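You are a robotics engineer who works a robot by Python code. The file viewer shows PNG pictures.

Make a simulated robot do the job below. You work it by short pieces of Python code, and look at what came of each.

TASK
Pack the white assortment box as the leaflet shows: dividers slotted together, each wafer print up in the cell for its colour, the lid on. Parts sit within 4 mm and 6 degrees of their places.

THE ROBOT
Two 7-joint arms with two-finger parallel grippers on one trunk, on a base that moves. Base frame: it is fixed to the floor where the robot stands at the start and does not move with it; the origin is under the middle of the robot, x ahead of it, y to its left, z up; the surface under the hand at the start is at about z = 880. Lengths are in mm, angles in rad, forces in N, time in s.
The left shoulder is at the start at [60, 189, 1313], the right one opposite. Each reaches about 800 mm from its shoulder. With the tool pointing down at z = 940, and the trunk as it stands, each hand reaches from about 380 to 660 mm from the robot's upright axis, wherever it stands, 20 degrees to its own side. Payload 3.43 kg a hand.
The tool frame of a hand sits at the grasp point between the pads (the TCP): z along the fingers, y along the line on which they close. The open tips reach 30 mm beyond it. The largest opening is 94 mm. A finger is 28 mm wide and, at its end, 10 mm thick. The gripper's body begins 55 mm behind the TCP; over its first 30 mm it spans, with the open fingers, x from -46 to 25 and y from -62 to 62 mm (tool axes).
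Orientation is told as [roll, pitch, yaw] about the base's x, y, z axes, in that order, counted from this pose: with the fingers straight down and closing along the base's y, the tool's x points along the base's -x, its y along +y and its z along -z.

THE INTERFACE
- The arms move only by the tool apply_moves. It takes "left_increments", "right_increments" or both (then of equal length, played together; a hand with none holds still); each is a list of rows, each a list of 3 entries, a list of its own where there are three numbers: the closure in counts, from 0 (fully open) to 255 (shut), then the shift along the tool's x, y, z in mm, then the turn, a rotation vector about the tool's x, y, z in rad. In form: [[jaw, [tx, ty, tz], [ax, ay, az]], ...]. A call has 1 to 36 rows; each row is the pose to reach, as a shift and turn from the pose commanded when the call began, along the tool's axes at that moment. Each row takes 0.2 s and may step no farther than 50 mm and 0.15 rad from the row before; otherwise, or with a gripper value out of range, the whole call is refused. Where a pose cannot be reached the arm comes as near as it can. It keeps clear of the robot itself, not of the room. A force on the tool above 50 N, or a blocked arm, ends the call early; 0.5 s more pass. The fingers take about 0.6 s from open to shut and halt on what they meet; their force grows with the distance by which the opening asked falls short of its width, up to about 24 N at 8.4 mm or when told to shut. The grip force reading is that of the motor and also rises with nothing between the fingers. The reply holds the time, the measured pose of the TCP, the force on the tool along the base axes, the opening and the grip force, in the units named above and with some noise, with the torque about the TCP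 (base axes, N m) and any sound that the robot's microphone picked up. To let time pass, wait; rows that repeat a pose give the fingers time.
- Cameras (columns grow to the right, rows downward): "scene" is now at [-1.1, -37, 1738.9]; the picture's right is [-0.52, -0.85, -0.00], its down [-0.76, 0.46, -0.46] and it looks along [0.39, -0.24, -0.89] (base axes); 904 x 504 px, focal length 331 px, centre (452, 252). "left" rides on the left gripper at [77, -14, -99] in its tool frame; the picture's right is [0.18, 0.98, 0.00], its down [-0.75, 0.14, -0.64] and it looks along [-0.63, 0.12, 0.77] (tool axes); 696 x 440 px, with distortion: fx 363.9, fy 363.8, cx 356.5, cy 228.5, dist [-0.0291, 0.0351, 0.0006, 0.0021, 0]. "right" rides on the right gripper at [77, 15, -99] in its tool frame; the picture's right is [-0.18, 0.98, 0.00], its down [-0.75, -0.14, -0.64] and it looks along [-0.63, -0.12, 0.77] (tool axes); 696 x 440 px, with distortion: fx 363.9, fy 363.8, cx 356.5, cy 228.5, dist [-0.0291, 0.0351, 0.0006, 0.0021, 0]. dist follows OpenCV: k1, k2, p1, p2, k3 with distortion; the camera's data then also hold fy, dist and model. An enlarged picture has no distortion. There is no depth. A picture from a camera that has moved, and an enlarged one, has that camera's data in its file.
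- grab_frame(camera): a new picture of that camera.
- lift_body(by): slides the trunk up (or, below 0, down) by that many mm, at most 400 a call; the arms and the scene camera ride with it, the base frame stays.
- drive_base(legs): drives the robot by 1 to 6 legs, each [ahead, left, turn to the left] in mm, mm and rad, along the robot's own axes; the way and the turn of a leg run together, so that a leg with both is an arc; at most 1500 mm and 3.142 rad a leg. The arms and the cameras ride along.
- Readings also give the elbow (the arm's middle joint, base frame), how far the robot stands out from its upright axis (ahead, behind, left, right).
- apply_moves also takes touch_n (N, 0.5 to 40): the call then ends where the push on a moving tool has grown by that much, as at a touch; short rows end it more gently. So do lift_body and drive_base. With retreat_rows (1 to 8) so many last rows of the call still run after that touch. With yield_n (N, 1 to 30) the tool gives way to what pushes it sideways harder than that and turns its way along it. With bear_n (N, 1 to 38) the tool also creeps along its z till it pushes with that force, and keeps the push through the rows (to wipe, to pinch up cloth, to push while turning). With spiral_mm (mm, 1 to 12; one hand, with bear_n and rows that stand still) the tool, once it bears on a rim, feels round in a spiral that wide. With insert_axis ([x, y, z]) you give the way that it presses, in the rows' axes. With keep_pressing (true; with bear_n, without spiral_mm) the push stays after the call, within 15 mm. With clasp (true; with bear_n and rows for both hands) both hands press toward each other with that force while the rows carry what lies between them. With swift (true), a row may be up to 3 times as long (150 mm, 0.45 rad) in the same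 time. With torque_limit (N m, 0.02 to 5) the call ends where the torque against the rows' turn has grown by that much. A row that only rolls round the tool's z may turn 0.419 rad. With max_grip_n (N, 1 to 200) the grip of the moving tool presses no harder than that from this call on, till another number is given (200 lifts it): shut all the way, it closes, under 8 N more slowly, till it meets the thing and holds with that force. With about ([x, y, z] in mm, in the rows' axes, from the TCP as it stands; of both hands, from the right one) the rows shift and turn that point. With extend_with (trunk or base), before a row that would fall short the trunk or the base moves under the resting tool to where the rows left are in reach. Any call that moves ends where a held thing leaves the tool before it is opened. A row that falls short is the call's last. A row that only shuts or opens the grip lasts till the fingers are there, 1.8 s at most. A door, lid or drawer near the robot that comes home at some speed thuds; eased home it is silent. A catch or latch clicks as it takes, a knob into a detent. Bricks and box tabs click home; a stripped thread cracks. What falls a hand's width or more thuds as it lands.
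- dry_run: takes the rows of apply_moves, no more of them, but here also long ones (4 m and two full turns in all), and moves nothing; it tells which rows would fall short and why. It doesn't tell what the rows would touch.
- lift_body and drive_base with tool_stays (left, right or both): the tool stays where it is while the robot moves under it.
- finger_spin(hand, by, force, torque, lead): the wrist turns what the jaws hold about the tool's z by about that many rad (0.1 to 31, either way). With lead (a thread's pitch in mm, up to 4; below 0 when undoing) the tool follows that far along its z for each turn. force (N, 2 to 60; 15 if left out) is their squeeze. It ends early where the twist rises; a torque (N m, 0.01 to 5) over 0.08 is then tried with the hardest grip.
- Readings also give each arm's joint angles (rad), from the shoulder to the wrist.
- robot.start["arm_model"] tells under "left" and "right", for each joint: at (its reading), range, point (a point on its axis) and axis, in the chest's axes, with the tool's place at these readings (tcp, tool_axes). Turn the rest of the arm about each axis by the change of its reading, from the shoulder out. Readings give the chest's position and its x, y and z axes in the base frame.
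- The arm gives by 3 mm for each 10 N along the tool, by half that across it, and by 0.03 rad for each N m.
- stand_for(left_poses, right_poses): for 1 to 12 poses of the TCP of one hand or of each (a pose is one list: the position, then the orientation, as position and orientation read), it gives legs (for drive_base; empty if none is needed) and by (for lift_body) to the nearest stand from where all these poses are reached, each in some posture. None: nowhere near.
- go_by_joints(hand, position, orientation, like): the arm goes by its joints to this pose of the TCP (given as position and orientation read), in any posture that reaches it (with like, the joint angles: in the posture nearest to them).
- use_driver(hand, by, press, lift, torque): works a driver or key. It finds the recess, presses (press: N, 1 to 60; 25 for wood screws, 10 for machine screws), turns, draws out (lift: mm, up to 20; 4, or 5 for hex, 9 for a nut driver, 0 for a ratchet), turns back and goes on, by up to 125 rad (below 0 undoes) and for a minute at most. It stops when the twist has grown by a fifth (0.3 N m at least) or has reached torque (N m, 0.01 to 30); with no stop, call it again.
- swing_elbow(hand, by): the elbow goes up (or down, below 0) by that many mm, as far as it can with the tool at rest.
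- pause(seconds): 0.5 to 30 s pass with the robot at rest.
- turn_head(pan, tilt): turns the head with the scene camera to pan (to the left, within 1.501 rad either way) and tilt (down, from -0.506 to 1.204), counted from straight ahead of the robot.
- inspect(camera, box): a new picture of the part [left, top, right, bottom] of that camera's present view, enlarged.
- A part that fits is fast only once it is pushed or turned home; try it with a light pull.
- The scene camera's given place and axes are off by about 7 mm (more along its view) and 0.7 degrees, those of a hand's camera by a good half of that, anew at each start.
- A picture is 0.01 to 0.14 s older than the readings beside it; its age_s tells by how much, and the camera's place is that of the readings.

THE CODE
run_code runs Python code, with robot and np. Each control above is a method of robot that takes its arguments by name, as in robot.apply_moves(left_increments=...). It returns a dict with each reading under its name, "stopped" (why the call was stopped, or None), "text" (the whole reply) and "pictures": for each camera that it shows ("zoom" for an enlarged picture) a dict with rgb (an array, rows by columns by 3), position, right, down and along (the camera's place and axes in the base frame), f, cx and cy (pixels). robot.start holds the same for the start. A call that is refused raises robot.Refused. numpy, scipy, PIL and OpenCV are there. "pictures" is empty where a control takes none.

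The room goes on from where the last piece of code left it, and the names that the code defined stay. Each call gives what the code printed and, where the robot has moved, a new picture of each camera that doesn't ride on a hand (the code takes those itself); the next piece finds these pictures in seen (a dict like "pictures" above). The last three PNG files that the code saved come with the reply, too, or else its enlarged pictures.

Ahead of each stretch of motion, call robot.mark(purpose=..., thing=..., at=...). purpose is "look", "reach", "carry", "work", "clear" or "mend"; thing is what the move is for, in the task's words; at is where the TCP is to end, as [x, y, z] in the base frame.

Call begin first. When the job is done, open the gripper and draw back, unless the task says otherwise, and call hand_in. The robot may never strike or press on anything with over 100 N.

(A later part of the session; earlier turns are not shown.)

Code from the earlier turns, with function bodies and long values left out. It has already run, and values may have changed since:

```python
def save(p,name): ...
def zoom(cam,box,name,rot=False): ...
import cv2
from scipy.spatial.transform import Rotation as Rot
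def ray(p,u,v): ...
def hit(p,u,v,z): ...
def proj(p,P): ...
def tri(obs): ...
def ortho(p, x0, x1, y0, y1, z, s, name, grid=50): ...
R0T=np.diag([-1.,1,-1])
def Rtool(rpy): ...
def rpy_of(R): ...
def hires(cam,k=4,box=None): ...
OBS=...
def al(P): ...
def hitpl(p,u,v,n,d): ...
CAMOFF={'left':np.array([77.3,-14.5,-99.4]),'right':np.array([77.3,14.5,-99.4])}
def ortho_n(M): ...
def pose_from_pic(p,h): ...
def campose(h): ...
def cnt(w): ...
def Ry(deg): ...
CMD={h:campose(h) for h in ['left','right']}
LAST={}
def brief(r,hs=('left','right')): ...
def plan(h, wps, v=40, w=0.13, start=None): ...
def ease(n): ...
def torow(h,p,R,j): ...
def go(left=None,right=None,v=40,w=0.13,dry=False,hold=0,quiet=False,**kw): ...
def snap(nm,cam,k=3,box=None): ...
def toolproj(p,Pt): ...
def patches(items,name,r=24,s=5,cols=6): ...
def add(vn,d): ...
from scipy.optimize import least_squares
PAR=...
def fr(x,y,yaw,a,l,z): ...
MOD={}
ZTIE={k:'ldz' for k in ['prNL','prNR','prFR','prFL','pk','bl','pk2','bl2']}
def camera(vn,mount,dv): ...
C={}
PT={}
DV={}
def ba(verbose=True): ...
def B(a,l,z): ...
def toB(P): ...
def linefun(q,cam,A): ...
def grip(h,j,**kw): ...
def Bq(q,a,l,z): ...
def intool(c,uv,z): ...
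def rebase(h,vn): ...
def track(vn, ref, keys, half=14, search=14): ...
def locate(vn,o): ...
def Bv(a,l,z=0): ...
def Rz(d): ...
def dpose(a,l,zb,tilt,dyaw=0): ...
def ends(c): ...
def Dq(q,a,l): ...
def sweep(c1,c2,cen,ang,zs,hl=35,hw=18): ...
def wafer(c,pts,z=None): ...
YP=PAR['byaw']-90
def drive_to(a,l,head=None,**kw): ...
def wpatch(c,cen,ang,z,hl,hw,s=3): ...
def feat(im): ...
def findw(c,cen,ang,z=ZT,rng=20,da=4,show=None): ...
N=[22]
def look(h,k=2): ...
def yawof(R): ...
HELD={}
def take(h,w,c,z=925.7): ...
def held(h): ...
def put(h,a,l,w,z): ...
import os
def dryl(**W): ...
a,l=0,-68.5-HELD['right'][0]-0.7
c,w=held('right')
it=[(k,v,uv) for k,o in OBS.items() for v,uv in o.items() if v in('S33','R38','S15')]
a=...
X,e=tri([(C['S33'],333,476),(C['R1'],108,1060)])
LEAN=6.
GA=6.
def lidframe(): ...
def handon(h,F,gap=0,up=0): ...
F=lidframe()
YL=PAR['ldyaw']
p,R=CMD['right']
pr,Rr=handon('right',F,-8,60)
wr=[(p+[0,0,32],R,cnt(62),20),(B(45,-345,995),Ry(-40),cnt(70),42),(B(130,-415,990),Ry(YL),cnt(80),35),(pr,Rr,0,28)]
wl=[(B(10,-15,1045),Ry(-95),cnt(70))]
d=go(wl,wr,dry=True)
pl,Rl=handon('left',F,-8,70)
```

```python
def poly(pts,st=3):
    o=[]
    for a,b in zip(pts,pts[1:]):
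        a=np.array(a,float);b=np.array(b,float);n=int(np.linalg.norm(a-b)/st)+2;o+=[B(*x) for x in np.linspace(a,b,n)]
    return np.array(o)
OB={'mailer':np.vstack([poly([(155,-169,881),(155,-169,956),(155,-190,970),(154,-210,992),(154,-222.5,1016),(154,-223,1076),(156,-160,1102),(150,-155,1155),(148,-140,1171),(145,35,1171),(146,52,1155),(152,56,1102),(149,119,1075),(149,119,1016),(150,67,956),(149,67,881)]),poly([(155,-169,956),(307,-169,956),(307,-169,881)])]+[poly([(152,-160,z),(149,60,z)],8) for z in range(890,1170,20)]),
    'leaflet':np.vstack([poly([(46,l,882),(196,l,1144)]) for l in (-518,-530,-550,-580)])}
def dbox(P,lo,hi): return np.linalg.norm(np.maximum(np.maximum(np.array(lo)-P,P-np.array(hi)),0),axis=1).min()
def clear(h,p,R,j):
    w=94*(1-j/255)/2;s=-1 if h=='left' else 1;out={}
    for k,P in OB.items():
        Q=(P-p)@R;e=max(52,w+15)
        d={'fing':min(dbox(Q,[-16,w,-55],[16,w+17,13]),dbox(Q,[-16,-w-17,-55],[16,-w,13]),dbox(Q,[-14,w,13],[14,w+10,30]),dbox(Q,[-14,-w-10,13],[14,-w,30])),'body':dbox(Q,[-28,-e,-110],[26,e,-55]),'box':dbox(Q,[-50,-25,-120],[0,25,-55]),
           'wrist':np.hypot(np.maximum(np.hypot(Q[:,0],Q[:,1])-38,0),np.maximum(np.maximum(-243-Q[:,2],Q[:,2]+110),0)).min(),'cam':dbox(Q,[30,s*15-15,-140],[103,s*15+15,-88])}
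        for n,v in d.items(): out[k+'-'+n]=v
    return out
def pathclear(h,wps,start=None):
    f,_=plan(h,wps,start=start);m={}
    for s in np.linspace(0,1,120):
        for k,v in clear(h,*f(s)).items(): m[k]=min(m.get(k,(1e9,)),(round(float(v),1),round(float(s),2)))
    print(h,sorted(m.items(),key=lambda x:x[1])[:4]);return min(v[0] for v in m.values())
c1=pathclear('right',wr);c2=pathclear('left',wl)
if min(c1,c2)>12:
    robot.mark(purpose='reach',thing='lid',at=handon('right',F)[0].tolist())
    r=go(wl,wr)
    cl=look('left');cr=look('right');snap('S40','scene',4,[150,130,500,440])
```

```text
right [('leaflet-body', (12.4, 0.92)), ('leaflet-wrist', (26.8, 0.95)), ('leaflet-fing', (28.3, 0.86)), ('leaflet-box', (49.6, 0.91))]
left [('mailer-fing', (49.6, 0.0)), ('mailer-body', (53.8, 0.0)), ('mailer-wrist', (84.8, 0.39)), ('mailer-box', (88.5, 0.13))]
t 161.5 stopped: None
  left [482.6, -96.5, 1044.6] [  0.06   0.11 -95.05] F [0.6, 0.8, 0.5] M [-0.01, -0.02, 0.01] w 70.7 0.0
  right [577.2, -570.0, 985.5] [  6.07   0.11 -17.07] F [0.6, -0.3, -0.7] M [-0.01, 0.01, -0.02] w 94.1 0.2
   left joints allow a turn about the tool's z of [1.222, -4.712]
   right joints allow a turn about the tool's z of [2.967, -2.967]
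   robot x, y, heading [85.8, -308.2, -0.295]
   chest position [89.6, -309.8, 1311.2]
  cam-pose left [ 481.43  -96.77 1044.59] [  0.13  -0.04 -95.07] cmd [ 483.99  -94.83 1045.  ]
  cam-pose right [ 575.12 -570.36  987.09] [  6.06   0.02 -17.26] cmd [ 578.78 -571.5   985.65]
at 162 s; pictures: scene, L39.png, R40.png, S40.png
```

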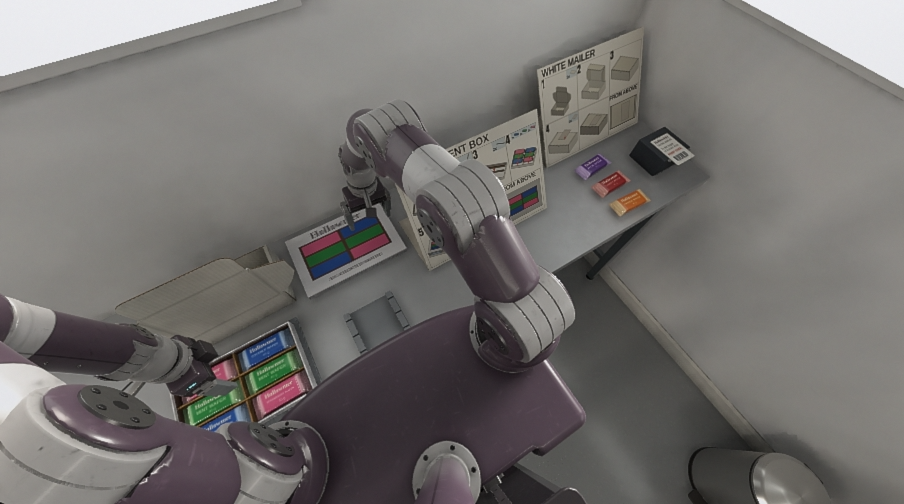

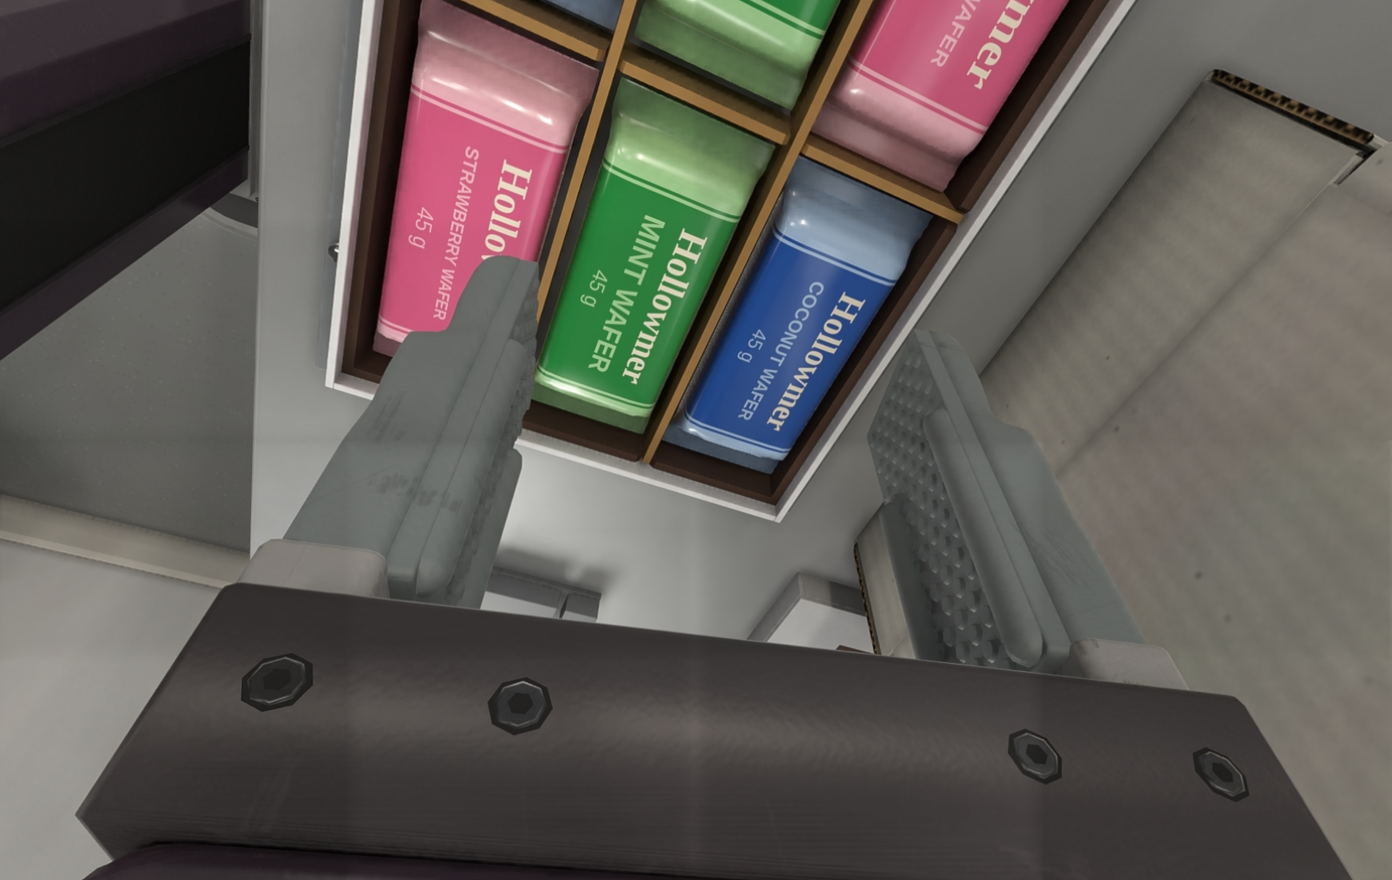

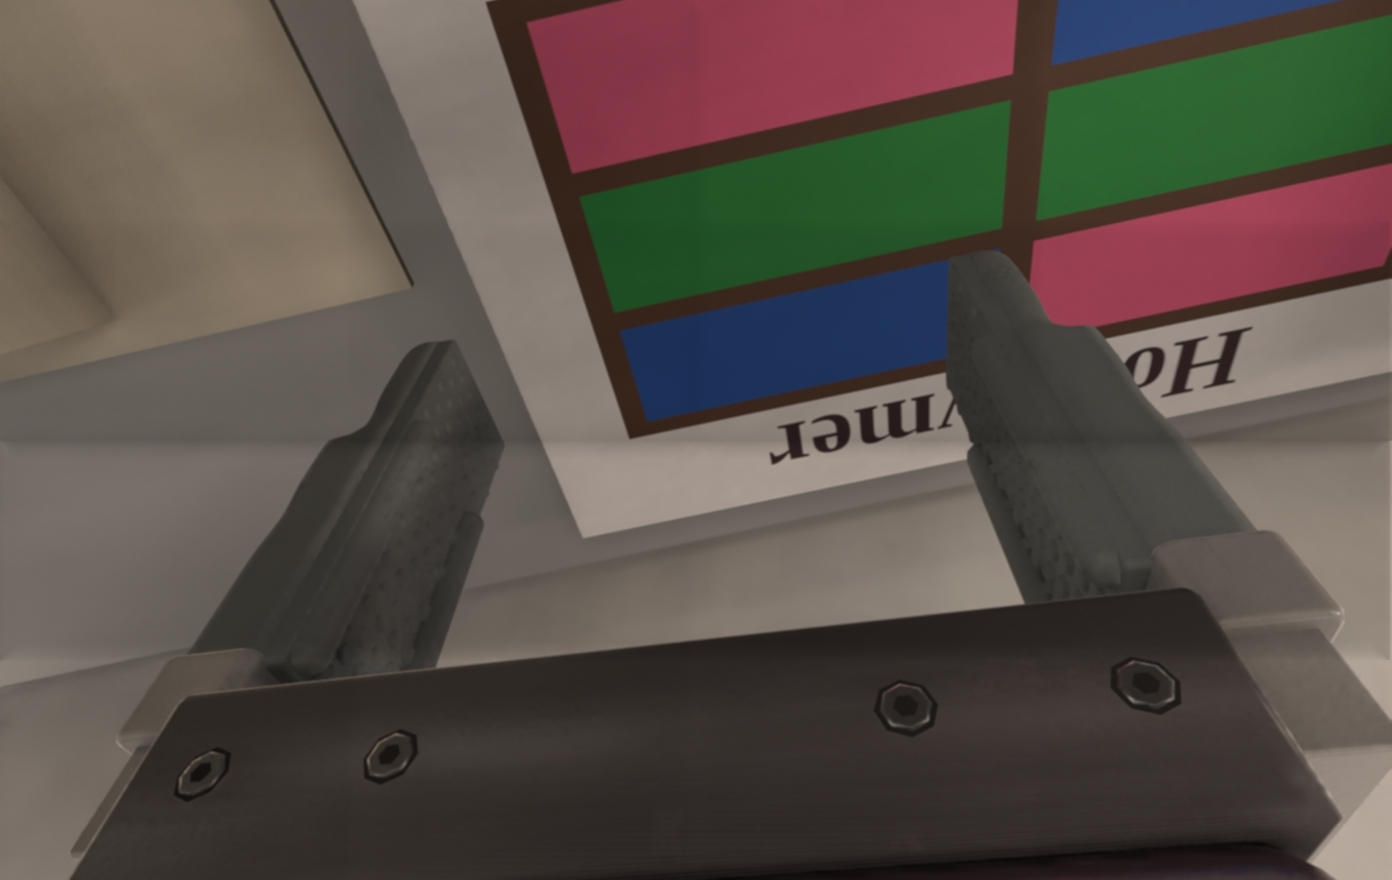

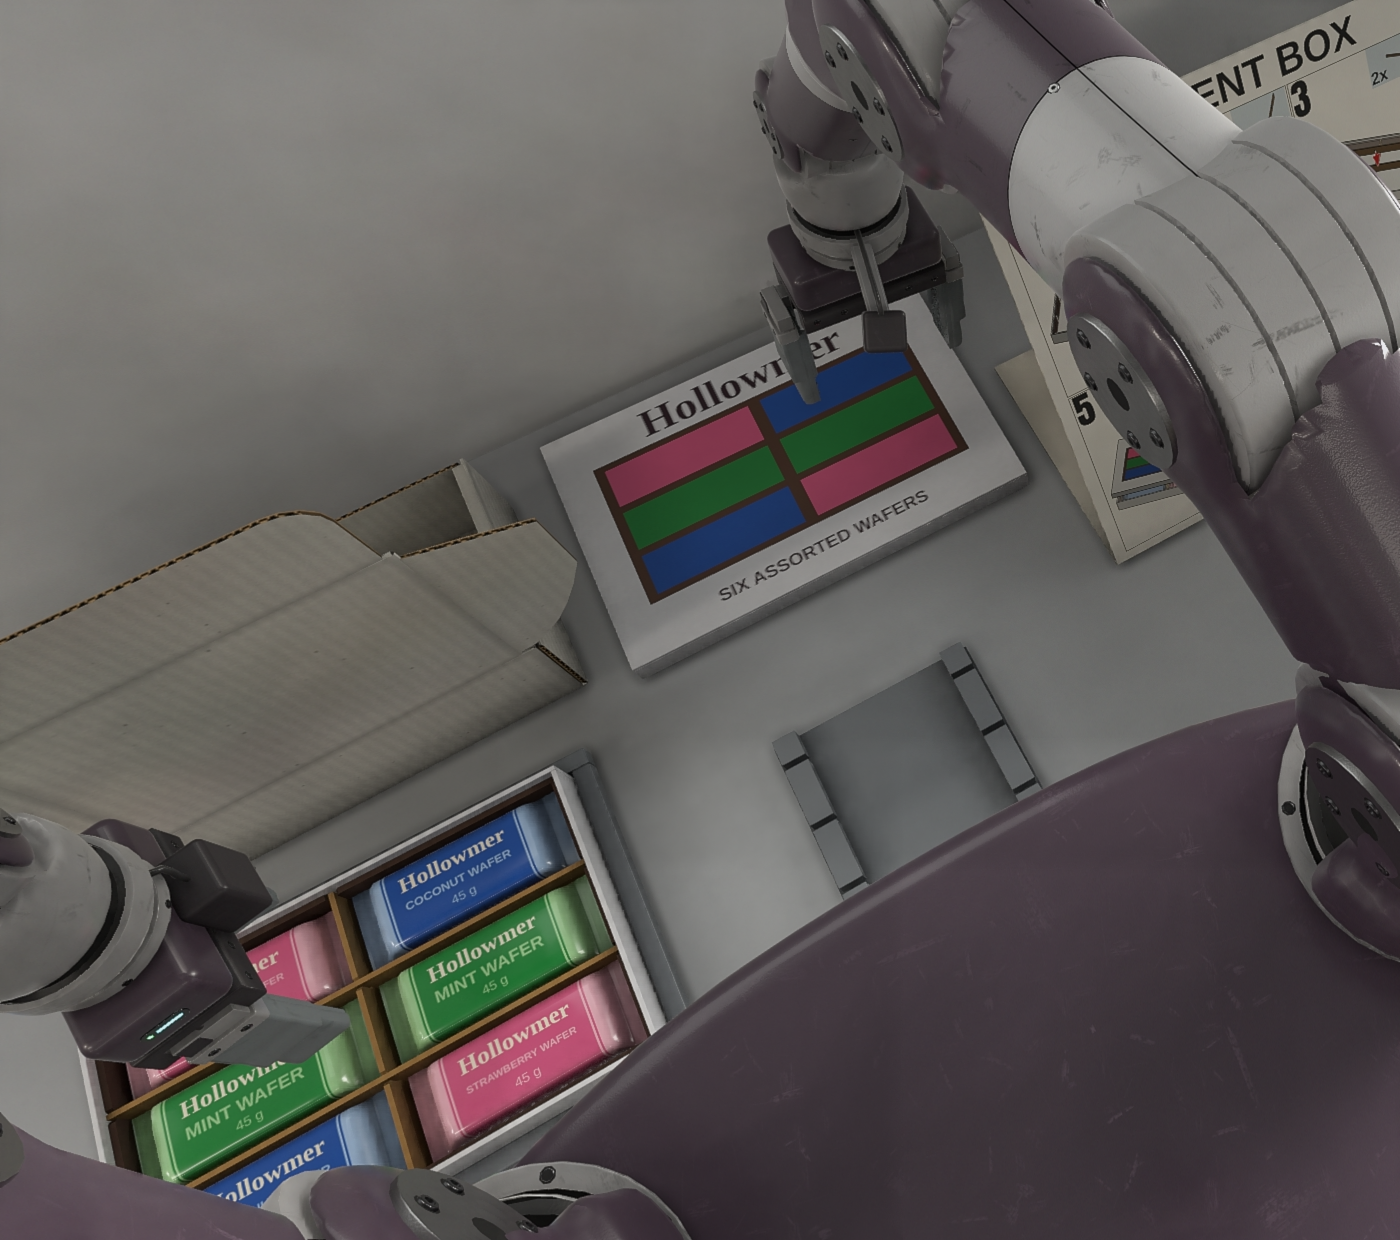

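```python
cl=locate('L39',{'NR':(325,386),'FR':(779,521),'DF':(960,218),'mNLb':(1214,69)})
for a in (-59,0,59): findw(cl,B(a,-68.5,0),73.16,z=909,rng=8)
c=locate('L31',{'NL':(248,63),'FL':(907,196),'DF':(777,510)})
for a in (-59,0,59): findw(c if a>-1 else C['L30'],B(a,68.5,0),73.16,z=909,rng=8)
add('R40',{'lidFR':(584,538),'prFR':(629,438),'prNR':(486,2),'pk2':(1013,74),'bl2':(1051,66)})
pl,Rl=handon('left',F,-8,60)
wl=[(B(45,-265,1020),Ry(-40),cnt(70),40),(B(120,-300,1005),Ry(YL),cnt(70),35),(B(195,-296,995),Ry(YL),cnt(70),30),(pl,Rl,0,20)]
d=go(wl,dry=True);c1=pathclear('left',wl)
if 'every' in d['text'] and c1>12:
    robot.mark(purpose='reach',thing='lid',at=handon('left',F)[0].tolist())
    r=go(wl);cl=look('left');cr=look('right');os.remove('R%d.png'%N[0]);zoom('scene',[220,130,460,320],'s.png')
```

```text
L39 4 feat rms 1.37 d [ 0.62 -0.83 -0.05] [-0.05 -0.    0.01]
  tcp [ 482.63  -97.46 1044.54] box [   9.47  -17.92 1044.54] rpy [  0.1   -0.01 -95.05]
wafer score 0.72 [ 402.4 -128.5  909. ] box [-58.3 -70.8 909. ] ang 73.16
wafer score 0.82 [ 458.8 -144.5  909. ] box [  0.3 -69.8 909. ] ang 72.66
wafer score 0.85 [ 516.7 -161.7  909. ] box [ 60.7 -69.5 909. ] ang 73.16
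L31 3 feat rms 0.3 d [ 0.28 -0.79  0.27] [-0.04 -0.01 -0.  ]
  tcp [ 551.84   39.9  1039.12] box [  35.92  133.6  1039.12] rpy [  -0.01   -0.04 -106.86]
wafer score 0.66 [443.    5.5 909. ] box [-58.3  69.2 909. ] ang 72.91
wafer score 0.79 [499.  -10.7 909. ] box [  0.   69.8 909. ] ang 72.66
wafer score 0.77 [554.5 -31.  909. ] box [ 59.   66.5 909. ] ang 72.91
18 rows: every row is in reach
left [('mailer-cam', (21.0, 1.0)), ('mailer-body', (23.7, 0.78)), ('mailer-fing', (24.9, 1.0)), ('mailer-wrist', (52.1, 0.74))]
t 165.5 stopped: None
  left [635.5, -394.1, 987.1] [ -5.96   0.11 -17.13] F [1.2, 0.8, 0.1] M [0.0, -0.03, 0.02] w 92.0 0.1
   left joints allow a turn about the tool's z of [2.967, -2.967]
   robot x, y, heading [85.8, -308.2, -0.295]
   chest position [89.2, -311.6, 1311.3]
  cam-pose left [ 635.37 -392.86  986.77] [ -5.99   0.04 -17.19] cmd [ 634.89 -390.37  985.65]
at 165 s; pictures: scene, L41.png, s.png
```

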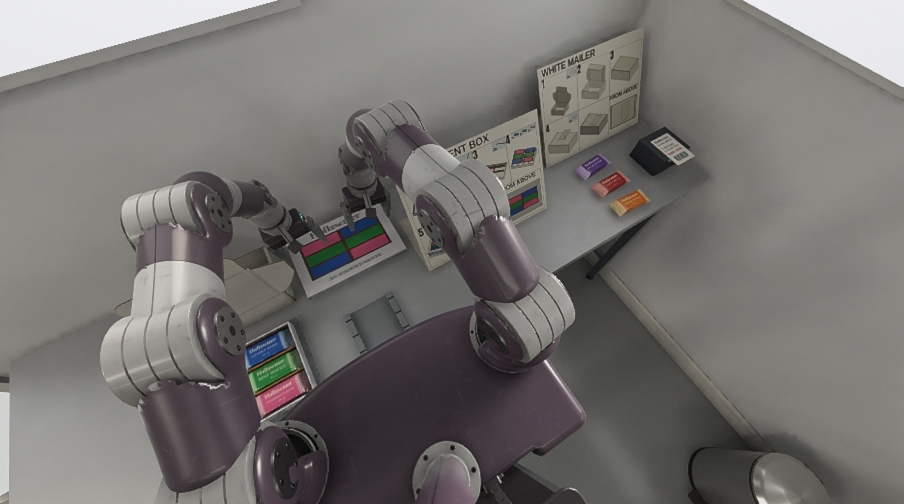

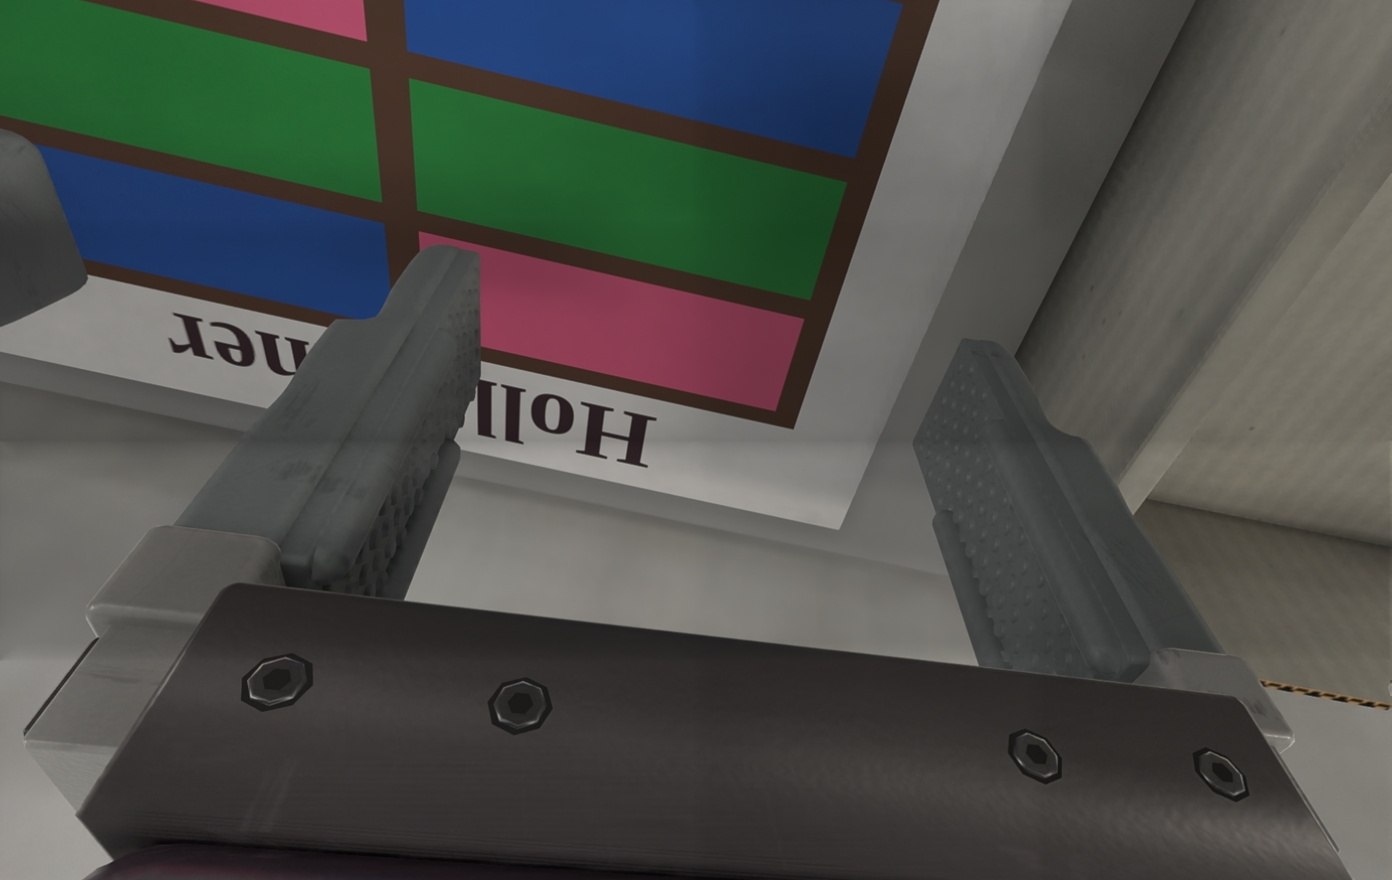

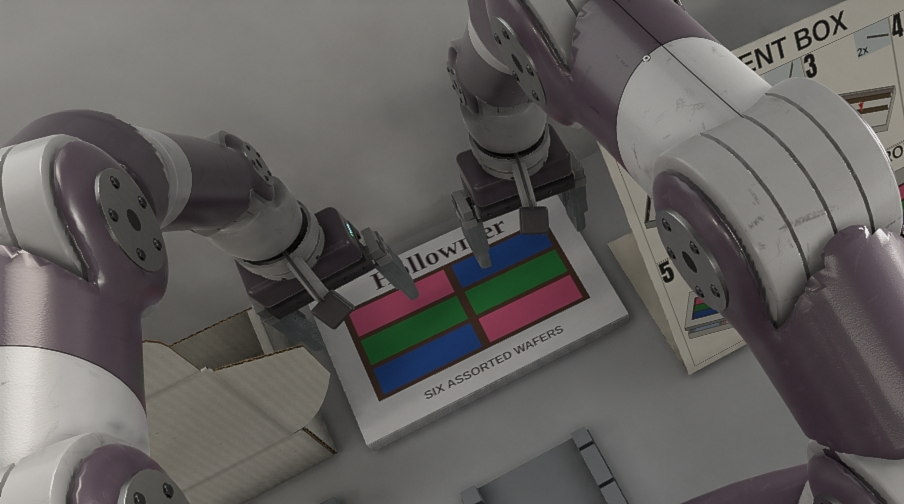

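```python
add('L41',{'lidFL':(840,529),'prFL':(794,429),'pk2':(367,42),'bl2':(407,51),'bl4':(856,159),'gr1':(848,182),'gr2':(409,78),'gr3':(370,68),'gr4':(417,210),'gr5':(382,203),'gr6':(810,300),'pk3':(805,319),'pk4':(776,411),'pk5':(419,232)})
add('R40',{'gr2':(1049,91),'gr3':(1011,100),'gr4':(1036,220),'gr5':(1002,228),'pk5':(1033,241),'gr7':(579,196),'gr8':(614,313),'pk6':(572,173),'pk7':(526,22),'bl5':(620,331),'bl6':(647,421)})
LIDK=['prNL','prNR','prFR','prFL','pk','bl','pk2','bl2','bl3','bl4','gr1','gr2','gr3','gr4','gr5','gr6','gr7','gr8','pk3','pk4','pk5','pk6','pk7','bl5','bl6']
ZTIE.update({k:'ldz' for k in LIDK})
patches([(k,v,uv) for k,o in OBS.items() for v,uv in o.items() if v in('L41','R40')],'p1.png',r=10,s=7,cols=10)
ba(False)
print({k:round(float(PAR[k]),2) for k in PAR if k[:2] in('ld','bx','by','bz','bA','bB')})
F=lidframe();LP={k:F[1].T@(PT[k]-F[0]) for k in LIDK+['lidNL','lidFL','lidFR','lidNR']};print({k:v.round(1).tolist()[:2] for k,v in LP.items()})
for h,v in (('left','L41'),('right','R40')): print(h,(C[v]['tp']-CMD[h][0]).round(2),np.degrees(rpy_of(C[v]['tR'])).round(2),DV[v][:3].round(2))
print([ (F[1].T@(hit(C[v],*uv,PAR['ldz'])-F[0])).round(1) for v,uv in [('L41',(840,529)),('L41',(1068,2)),('R40',(584,538)),('R40',(353,2))]])
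AM=robot.start['arm_model']
def fk(h,r=None):
    r=r or LAST;m=AM[h];q=np.array(r[h+'_joint angles'])-m['at'];P=np.array(m['point']+[m['tcp']],float);A=np.array(m['axis'],float)
    for i in range(7):
        Rr=Rot.from_rotvec(A[i]/np.linalg.norm(A[i])*q[i]).as_matrix();P[i+1:]=(P[i+1:]-P[i])@Rr.T+P[i];A[i+1:]=A[i+1:]@Rr.T
    return np.array(r['chest position'])+P@np.array(r['chest axes'])
def segd(a,b,P):
    t=np.clip((P-a)@(b-a)/((b-a)@(b-a)),0,1);return np.linalg.norm(P-a-t[:,None]*(b-a),axis=1).min()
for h,k in (('left','mailer'),('right','leaflet')):
    P=fk(h);d=handon(h,F,3)[0]-P[7];print(h,toB(P[4]).round(),toB(P[5]).round(),'forearm axis dist now',segd(P[4],P[5],OB[k]).round(1),'down',segd(P[4]+d,P[5]+d,OB[k]).round(1))
    pathclear(h,[(*handon(h,F,3,20),0),(*handon(h,F,3),0)])
```

```text
chi2 174.2 dof 443
out [(('sS1', 'R1'), [0.1, 3.3])]
{'bx': 478.82, 'by': -77.62, 'byaw': -16.85, 'bA': 142.56, 'bB': 93.85, 'bz': 915.83, 'ldx': 601.29, 'ldy': -479.56, 'ldyaw': -17.2, 'ldz': 899.54, 'ldA': 146.49, 'ldB': 98.48}
{'prNL': [-59.0, 119.3], 'prNR': [-58.9, -120.0], 'prFR': [60.3, -120.2], 'prFL': [60.8, 119.6], 'pk': [-53.7, -5.1], 'bl': [-53.8, 4.3], 'pk2': [-21.2, -4.9], 'bl2': [-21.1, 4.4], 'bl3': [-54.1, 112.7], 'bl4': [-20.9, 112.7], 'gr1': [-15.6, 112.8], 'gr2': [-15.5, 4.4], 'gr3': [-15.5, -4.9], 'gr4': [17.1, 4.4], 'gr5': [17.3, -4.9], 'gr6': [17.3, 112.4], 'gr7': [-15.5, -113.1], 'gr8': [17.5, -113.2], 'pk3': [23.2, 112.7], 'pk4': [55.6, 112.6], 'pk5': [23.3, 4.4], 'pk6': [-21.2, -113.1], 'pk7': [-53.8, -113.2], 'bl5': [23.3, -113.0], 'bl6': [55.6, -113.1], 'lidNL': [-98.5, 146.5], 'lidFL': [98.5, 146.5], 'lidFR': [98.5, -146.5], 'lidNR': [-98.5, -146.5]}
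left [-0.13 -2.73  0.74] [ -5.95   0.1  -17.19] [-0.67  0.38 -0.55]
right [-1.94  1.85  0.91] [  6.12   0.06 -17.21] [0.69 0.54 0.26]
[array([ 98.1, 146.3,   0. ]), array([-60.9, 145.4,   0. ]), array([  98.8, -146.2,    0. ]), array([ -64.2, -146.8,    0. ])]
left [ 130. -215. 1338.] [ 240. -235. 1191.] forearm axis dist now 119.6 down 79.7
left [('mailer-cam', (5.3, 0.81)), ('mailer-fing', (6.8, 0.99)), ('mailer-body', (19.2, 1.0)), ('mailer-wrist', (48.6, 0.88))]
right [ 125. -478. 1339.] [ 236. -464. 1193.] forearm axis dist now 82.4 down 46.0
right [('leaflet-wrist', (20.4, 1.0)), ('leaflet-body', (41.7, 0.0)), ('leaflet-cam', (48.7, 0.64)), ('leaflet-box', (68.4, 0.0))]
at 165 s; pictures: p1.png
```

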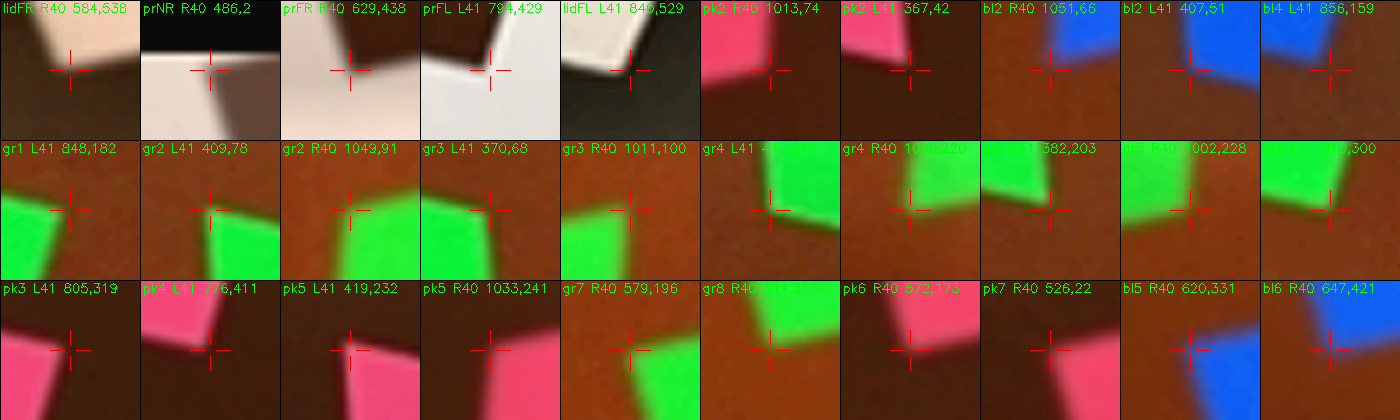

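```python
LEAN=5.6;GA=10.
CMD['left']=(CMD['left'][0]+[-0.3,-2.5,0.6],CMD['left'][1]);CMD['right']=(CMD['right'][0]+[-1.5,1.2,0.7],CMD['right'][1])
wl=[(*handon('left',F,2.5,16),0,12),(*handon('left',F,2.5,0.3),0,3)];wr=[(*handon('right',F,2.5,16),0,12),(*handon('right',F,2.5,0.3),0,3)]
pathclear('left',wl);pathclear('right',wr)
r=go(wl,wr,touch_n=3)
def lidin(c,o):
    # lid pose from its print in one picture
    def f(x):
        R=Rot.from_rotvec(x[3:]).as_matrix()@o['F'][1];return np.concatenate([proj(c,o['F'][0]+x[:3]+R@LP[k])-uv for k,uv in o.items() if k!='F'])
    s=least_squares(f,np.zeros(6),loss='soft_l1',x_scale=[1,1,1,.003,.003,.003]);Fn=(o['F'][0]+s.x[:3],Rot.from_rotvec(s.x[3:]).as_matrix()@o['F'][1])
    print('  lid',len(o)-1,'rms %.2f'%np.sqrt(np.mean(s.fun**2)),toB(Fn[0]).round(2),Rot.from_matrix(Rz(-PAR['byaw'])@Fn[1]).as_euler('xyz',degrees=True).round(2));return Fn
def lidtrack(c,ref,Fg,half=12,search=16):
    cr_=C[ref];F0=lidframe();o={'F':Fg};s=3
    for k in LP:
        if ref not in OBS[k] or k[:3]=='lid': continue
        def pat(cc,FF,n):
            A,Bb=np.meshgrid(np.arange(-n,n+1)/s,np.arange(-n,n+1)/s);P=FF[0]+(LP[k]+np.stack([A,Bb,0*A],-1))@FF[1].T;uv=proj(cc,P).astype(np.float32)
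            return cv2.remap(cc['rgb'],uv[...,0],uv[...,1],cv2.INTER_LINEAR).astype(np.float32)
        m=cv2.matchTemplate(pat(c,Fg,half+search),pat(cr_,F0,half),cv2.TM_CCOEFF_NORMED);j,i=np.unravel_index(m.argmax(),m.shape)
        if m[j,i]<0.93 or min(i,j)<1 or max(i,j)>=2*search: continue
        dx=(m[j,i-1]-m[j,i+1])/(2*(m[j,i-1]-2*m[j,i]+m[j,i+1]));dy=(m[j-1,i]-m[j+1,i])/(2*(m[j-1,i]-2*m[j,i]+m[j+1,i]))
        o[k]=proj(c,Fg[0]+Fg[1]@(LP[k]+[(i+dx-search)/s,(j+dy-search)/s,0]))
    return lidin(c,o)
REL={}
def lidcheck(Fg=None):
    out={}
    for h,ref,s in (('left','L41',1),('right','R40',-1)):
        c=look(h);G=Fg or (c['tp']+c['tR']@REL[h][0],c['tR']@REL[h][1]);Fn=lidtrack(c,ref,G);w=LAST[h+'_grip_width']/2
        print('  ',h,'outer tip',(Fn[1].T@(c['tp']+c['tR']@[0,s*w,29.7]-Fn[0])).round(2),'inner',(Fn[1].T@(c['tp']+c['tR']@[0,-s*w,29.7]-Fn[0])).round(2))
        REL[h]=(c['tR'].T@(Fn[0]-c['tp']),c['tR'].T@Fn[1]);out[h]=(c,Fn)
    return out
LC=lidcheck(F)
```

```text
left [('mailer-cam', (7.0, 0.51)), ('mailer-fing', (7.8, 0.91)), ('mailer-body', (20.0, 0.99)), ('mailer-box', (50.0, 1.0))]
right [('leaflet-wrist', (24.9, 0.94)), ('leaflet-body', (39.9, 0.0)), ('leaflet-cam', (50.4, 0.4)), ('leaflet-box', (67.2, 0.0))]
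t 168.8 stopped: None
  left [641.1, -380.8, 925.8] [ -5.56  -0.17 -17.19] F [0.0, 0.1, -0.1] M [-0.01, 0.0, -0.02] w 92.0 0.1
  right [580.1, -583.5, 925.1] [  5.9   -0.17 -17.25] F [-0.4, 0.2, -0.2] M [0.01, 0.02, -0.01] w 94.1 0.0
   left joints allow a turn about the tool's z of [2.967, -2.967]
   right joints allow a turn about the tool's z of [2.967, -2.967]
   robot x, y, heading [85.8, -308.2, -0.295]
   chest position [89.3, -311.7, 1311.3]
  cam-pose left [ 640.49 -380.64  926.19] [ -5.5   -0.16 -17.12] cmd [ 641.93 -382.1   925.69]
  cam-pose right [ 580.4  -585.1   924.67] [  5.81  -0.17 -17.28] cmd [ 579.76 -582.93  925.69]
  lid 13 rms 0.10 [ 232.56 -348.28  899.99] [-0.08  0.01 -0.32]
   left outer tip [  9.82 148.15  -7.77] inner [ 9.84 56.57  0.96]
  lid 14 rms 5.45 [ 233.39 -349.22  899.66] [ 0.15  0.01 -0.3 ]
   right outer tip [  11.16 -150.03   -8.74] inner [ 11.3  -56.4    0.62]
at 169 s; pictures: scene, L43.png, R44.png
```

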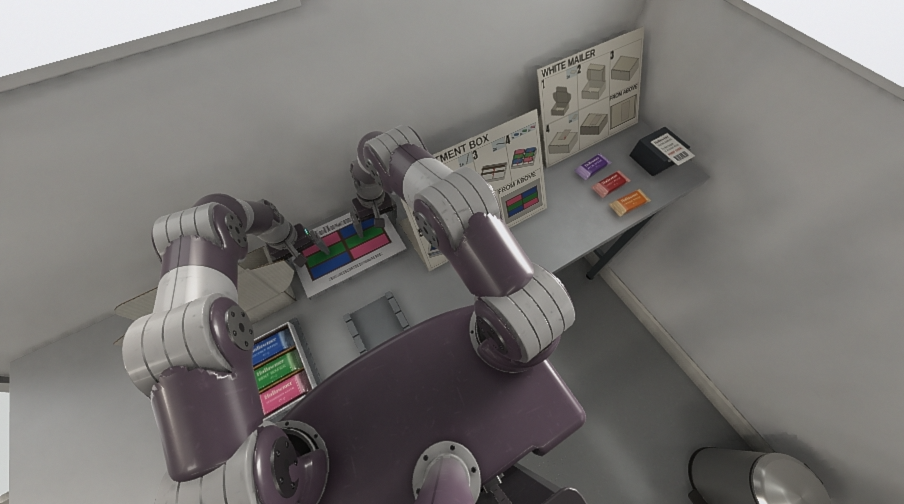

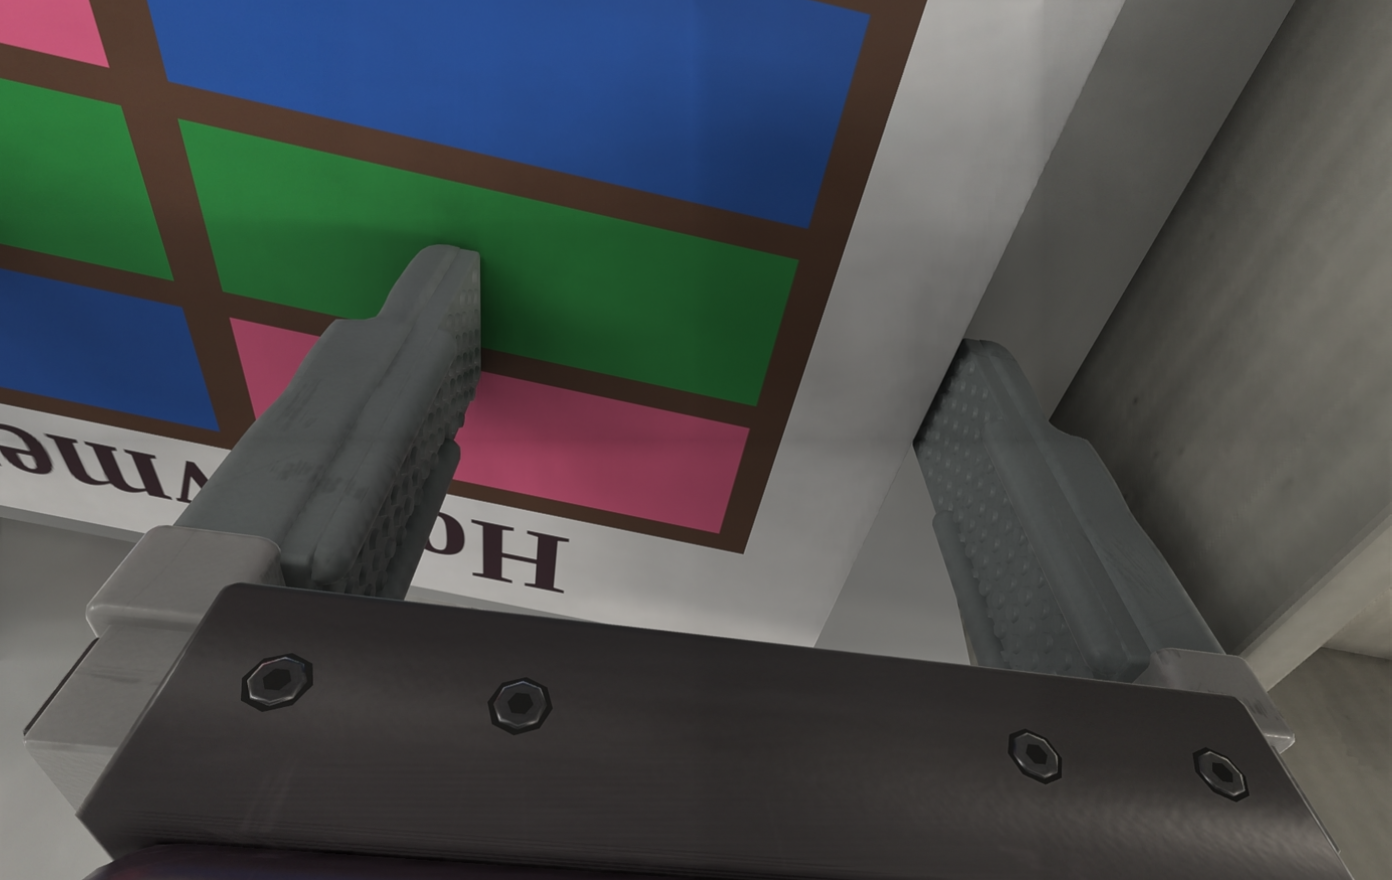

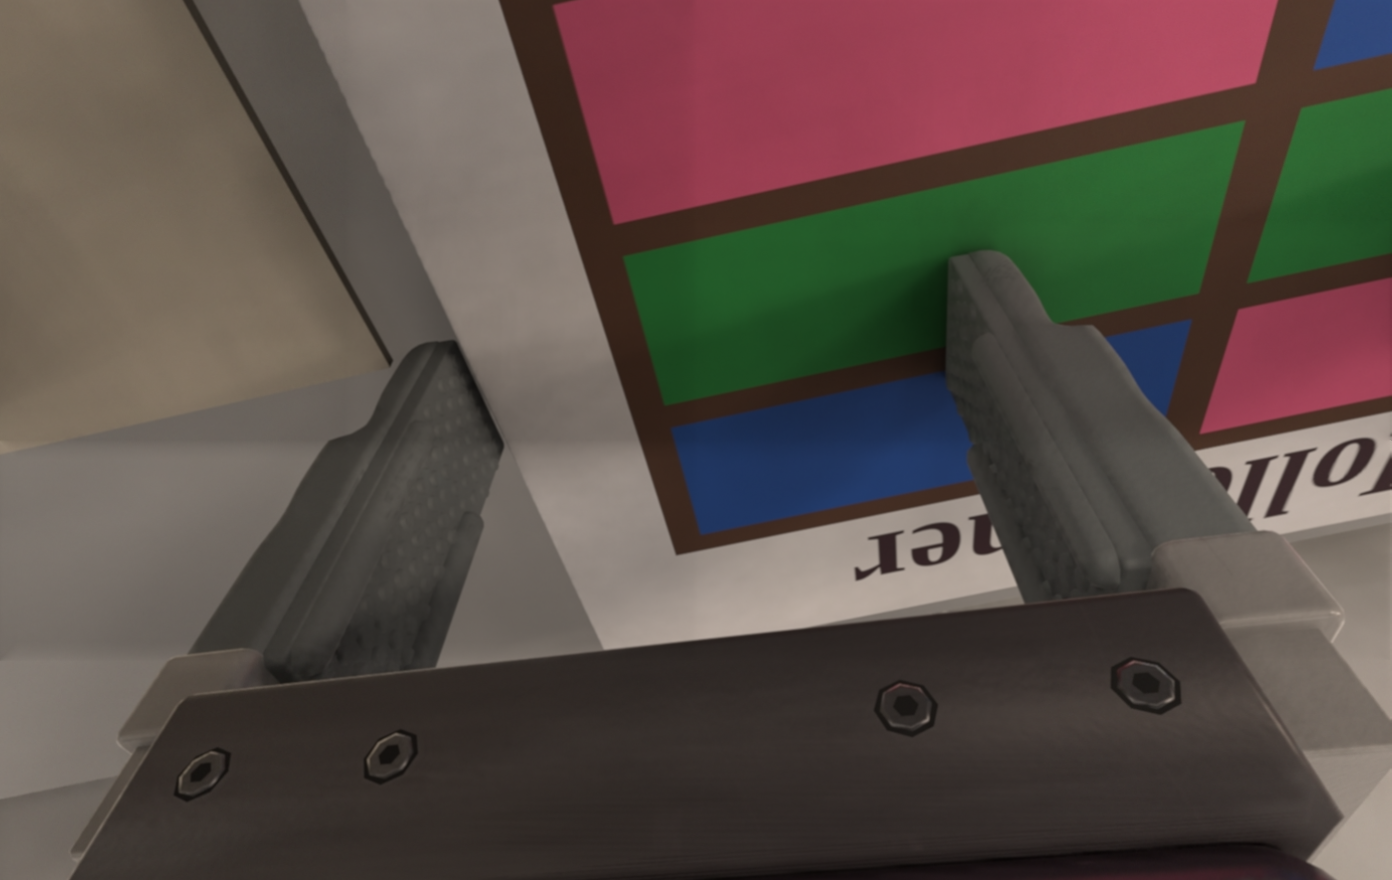

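```python
OBS['prNR'].pop('R40')
def about_of(P):
    p,R=CMD['right'];return [float(x) for x in R.T@(P-p)]
def sync():
    for h in ('left','right'):
        p,R=campose(h);CMD[h]=((p+LAST[h+'_position'])/2,CMD[h][1])
robot.mark(purpose='reach',thing='lid',at=handon('right',F)[0].tolist())
rows=[[0,[0,0,0],[0,0,0]]]*4
r=robot.apply_moves(left_increments=rows,right_increments=rows,clasp=True,bear_n=12,about=about_of(F[0]))
LAST.clear();LAST.update(r);brief(r);sync()
LC=lidcheck(F)
```

```text
t 170.1 stopped: None
  left [639.3, -384.7, 925.5] [ -4.81   0.06 -17.07] F [3.0, 11.6, 0.3] M [0.37, -0.1, 0.01] w 93.8 5.3
  right [581.2, -580.8, 924.2] [  5.44  -0.06 -17.36] F [-3.0, -10.8, 1.2] M [-0.11, 0.01, 0.12] w 94.1 0.4
   left_mean force [2.36, 6.8, 0.14]
   right_mean force [-2.36, -6.84, 0.79]
   left joints allow a turn about the tool's z of [2.967, -2.967]
   right joints allow a turn about the tool's z of [2.967, -2.967]
   robot x, y, heading [85.8, -308.2, -0.295]
   chest position [89.0, -311.7, 1311.3]
  lid 13 rms 0.08 [ 232.33 -348.85  900.35] [-0.18  0.05 -0.33]
   left outer tip [  9.75 145.72  -7.7 ] inner [ 9.85 52.22 -0.16]
  lid 13 rms 0.13 [ 233.51 -349.1   899.6 ] [-0.16  0.07 -0.4 ]
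   right outer tip [  11.55 -146.67   -9.77] inner [ 11.58 -53.03  -0.44]
at 170 s; pictures: scene, L45.png, R46.png
```

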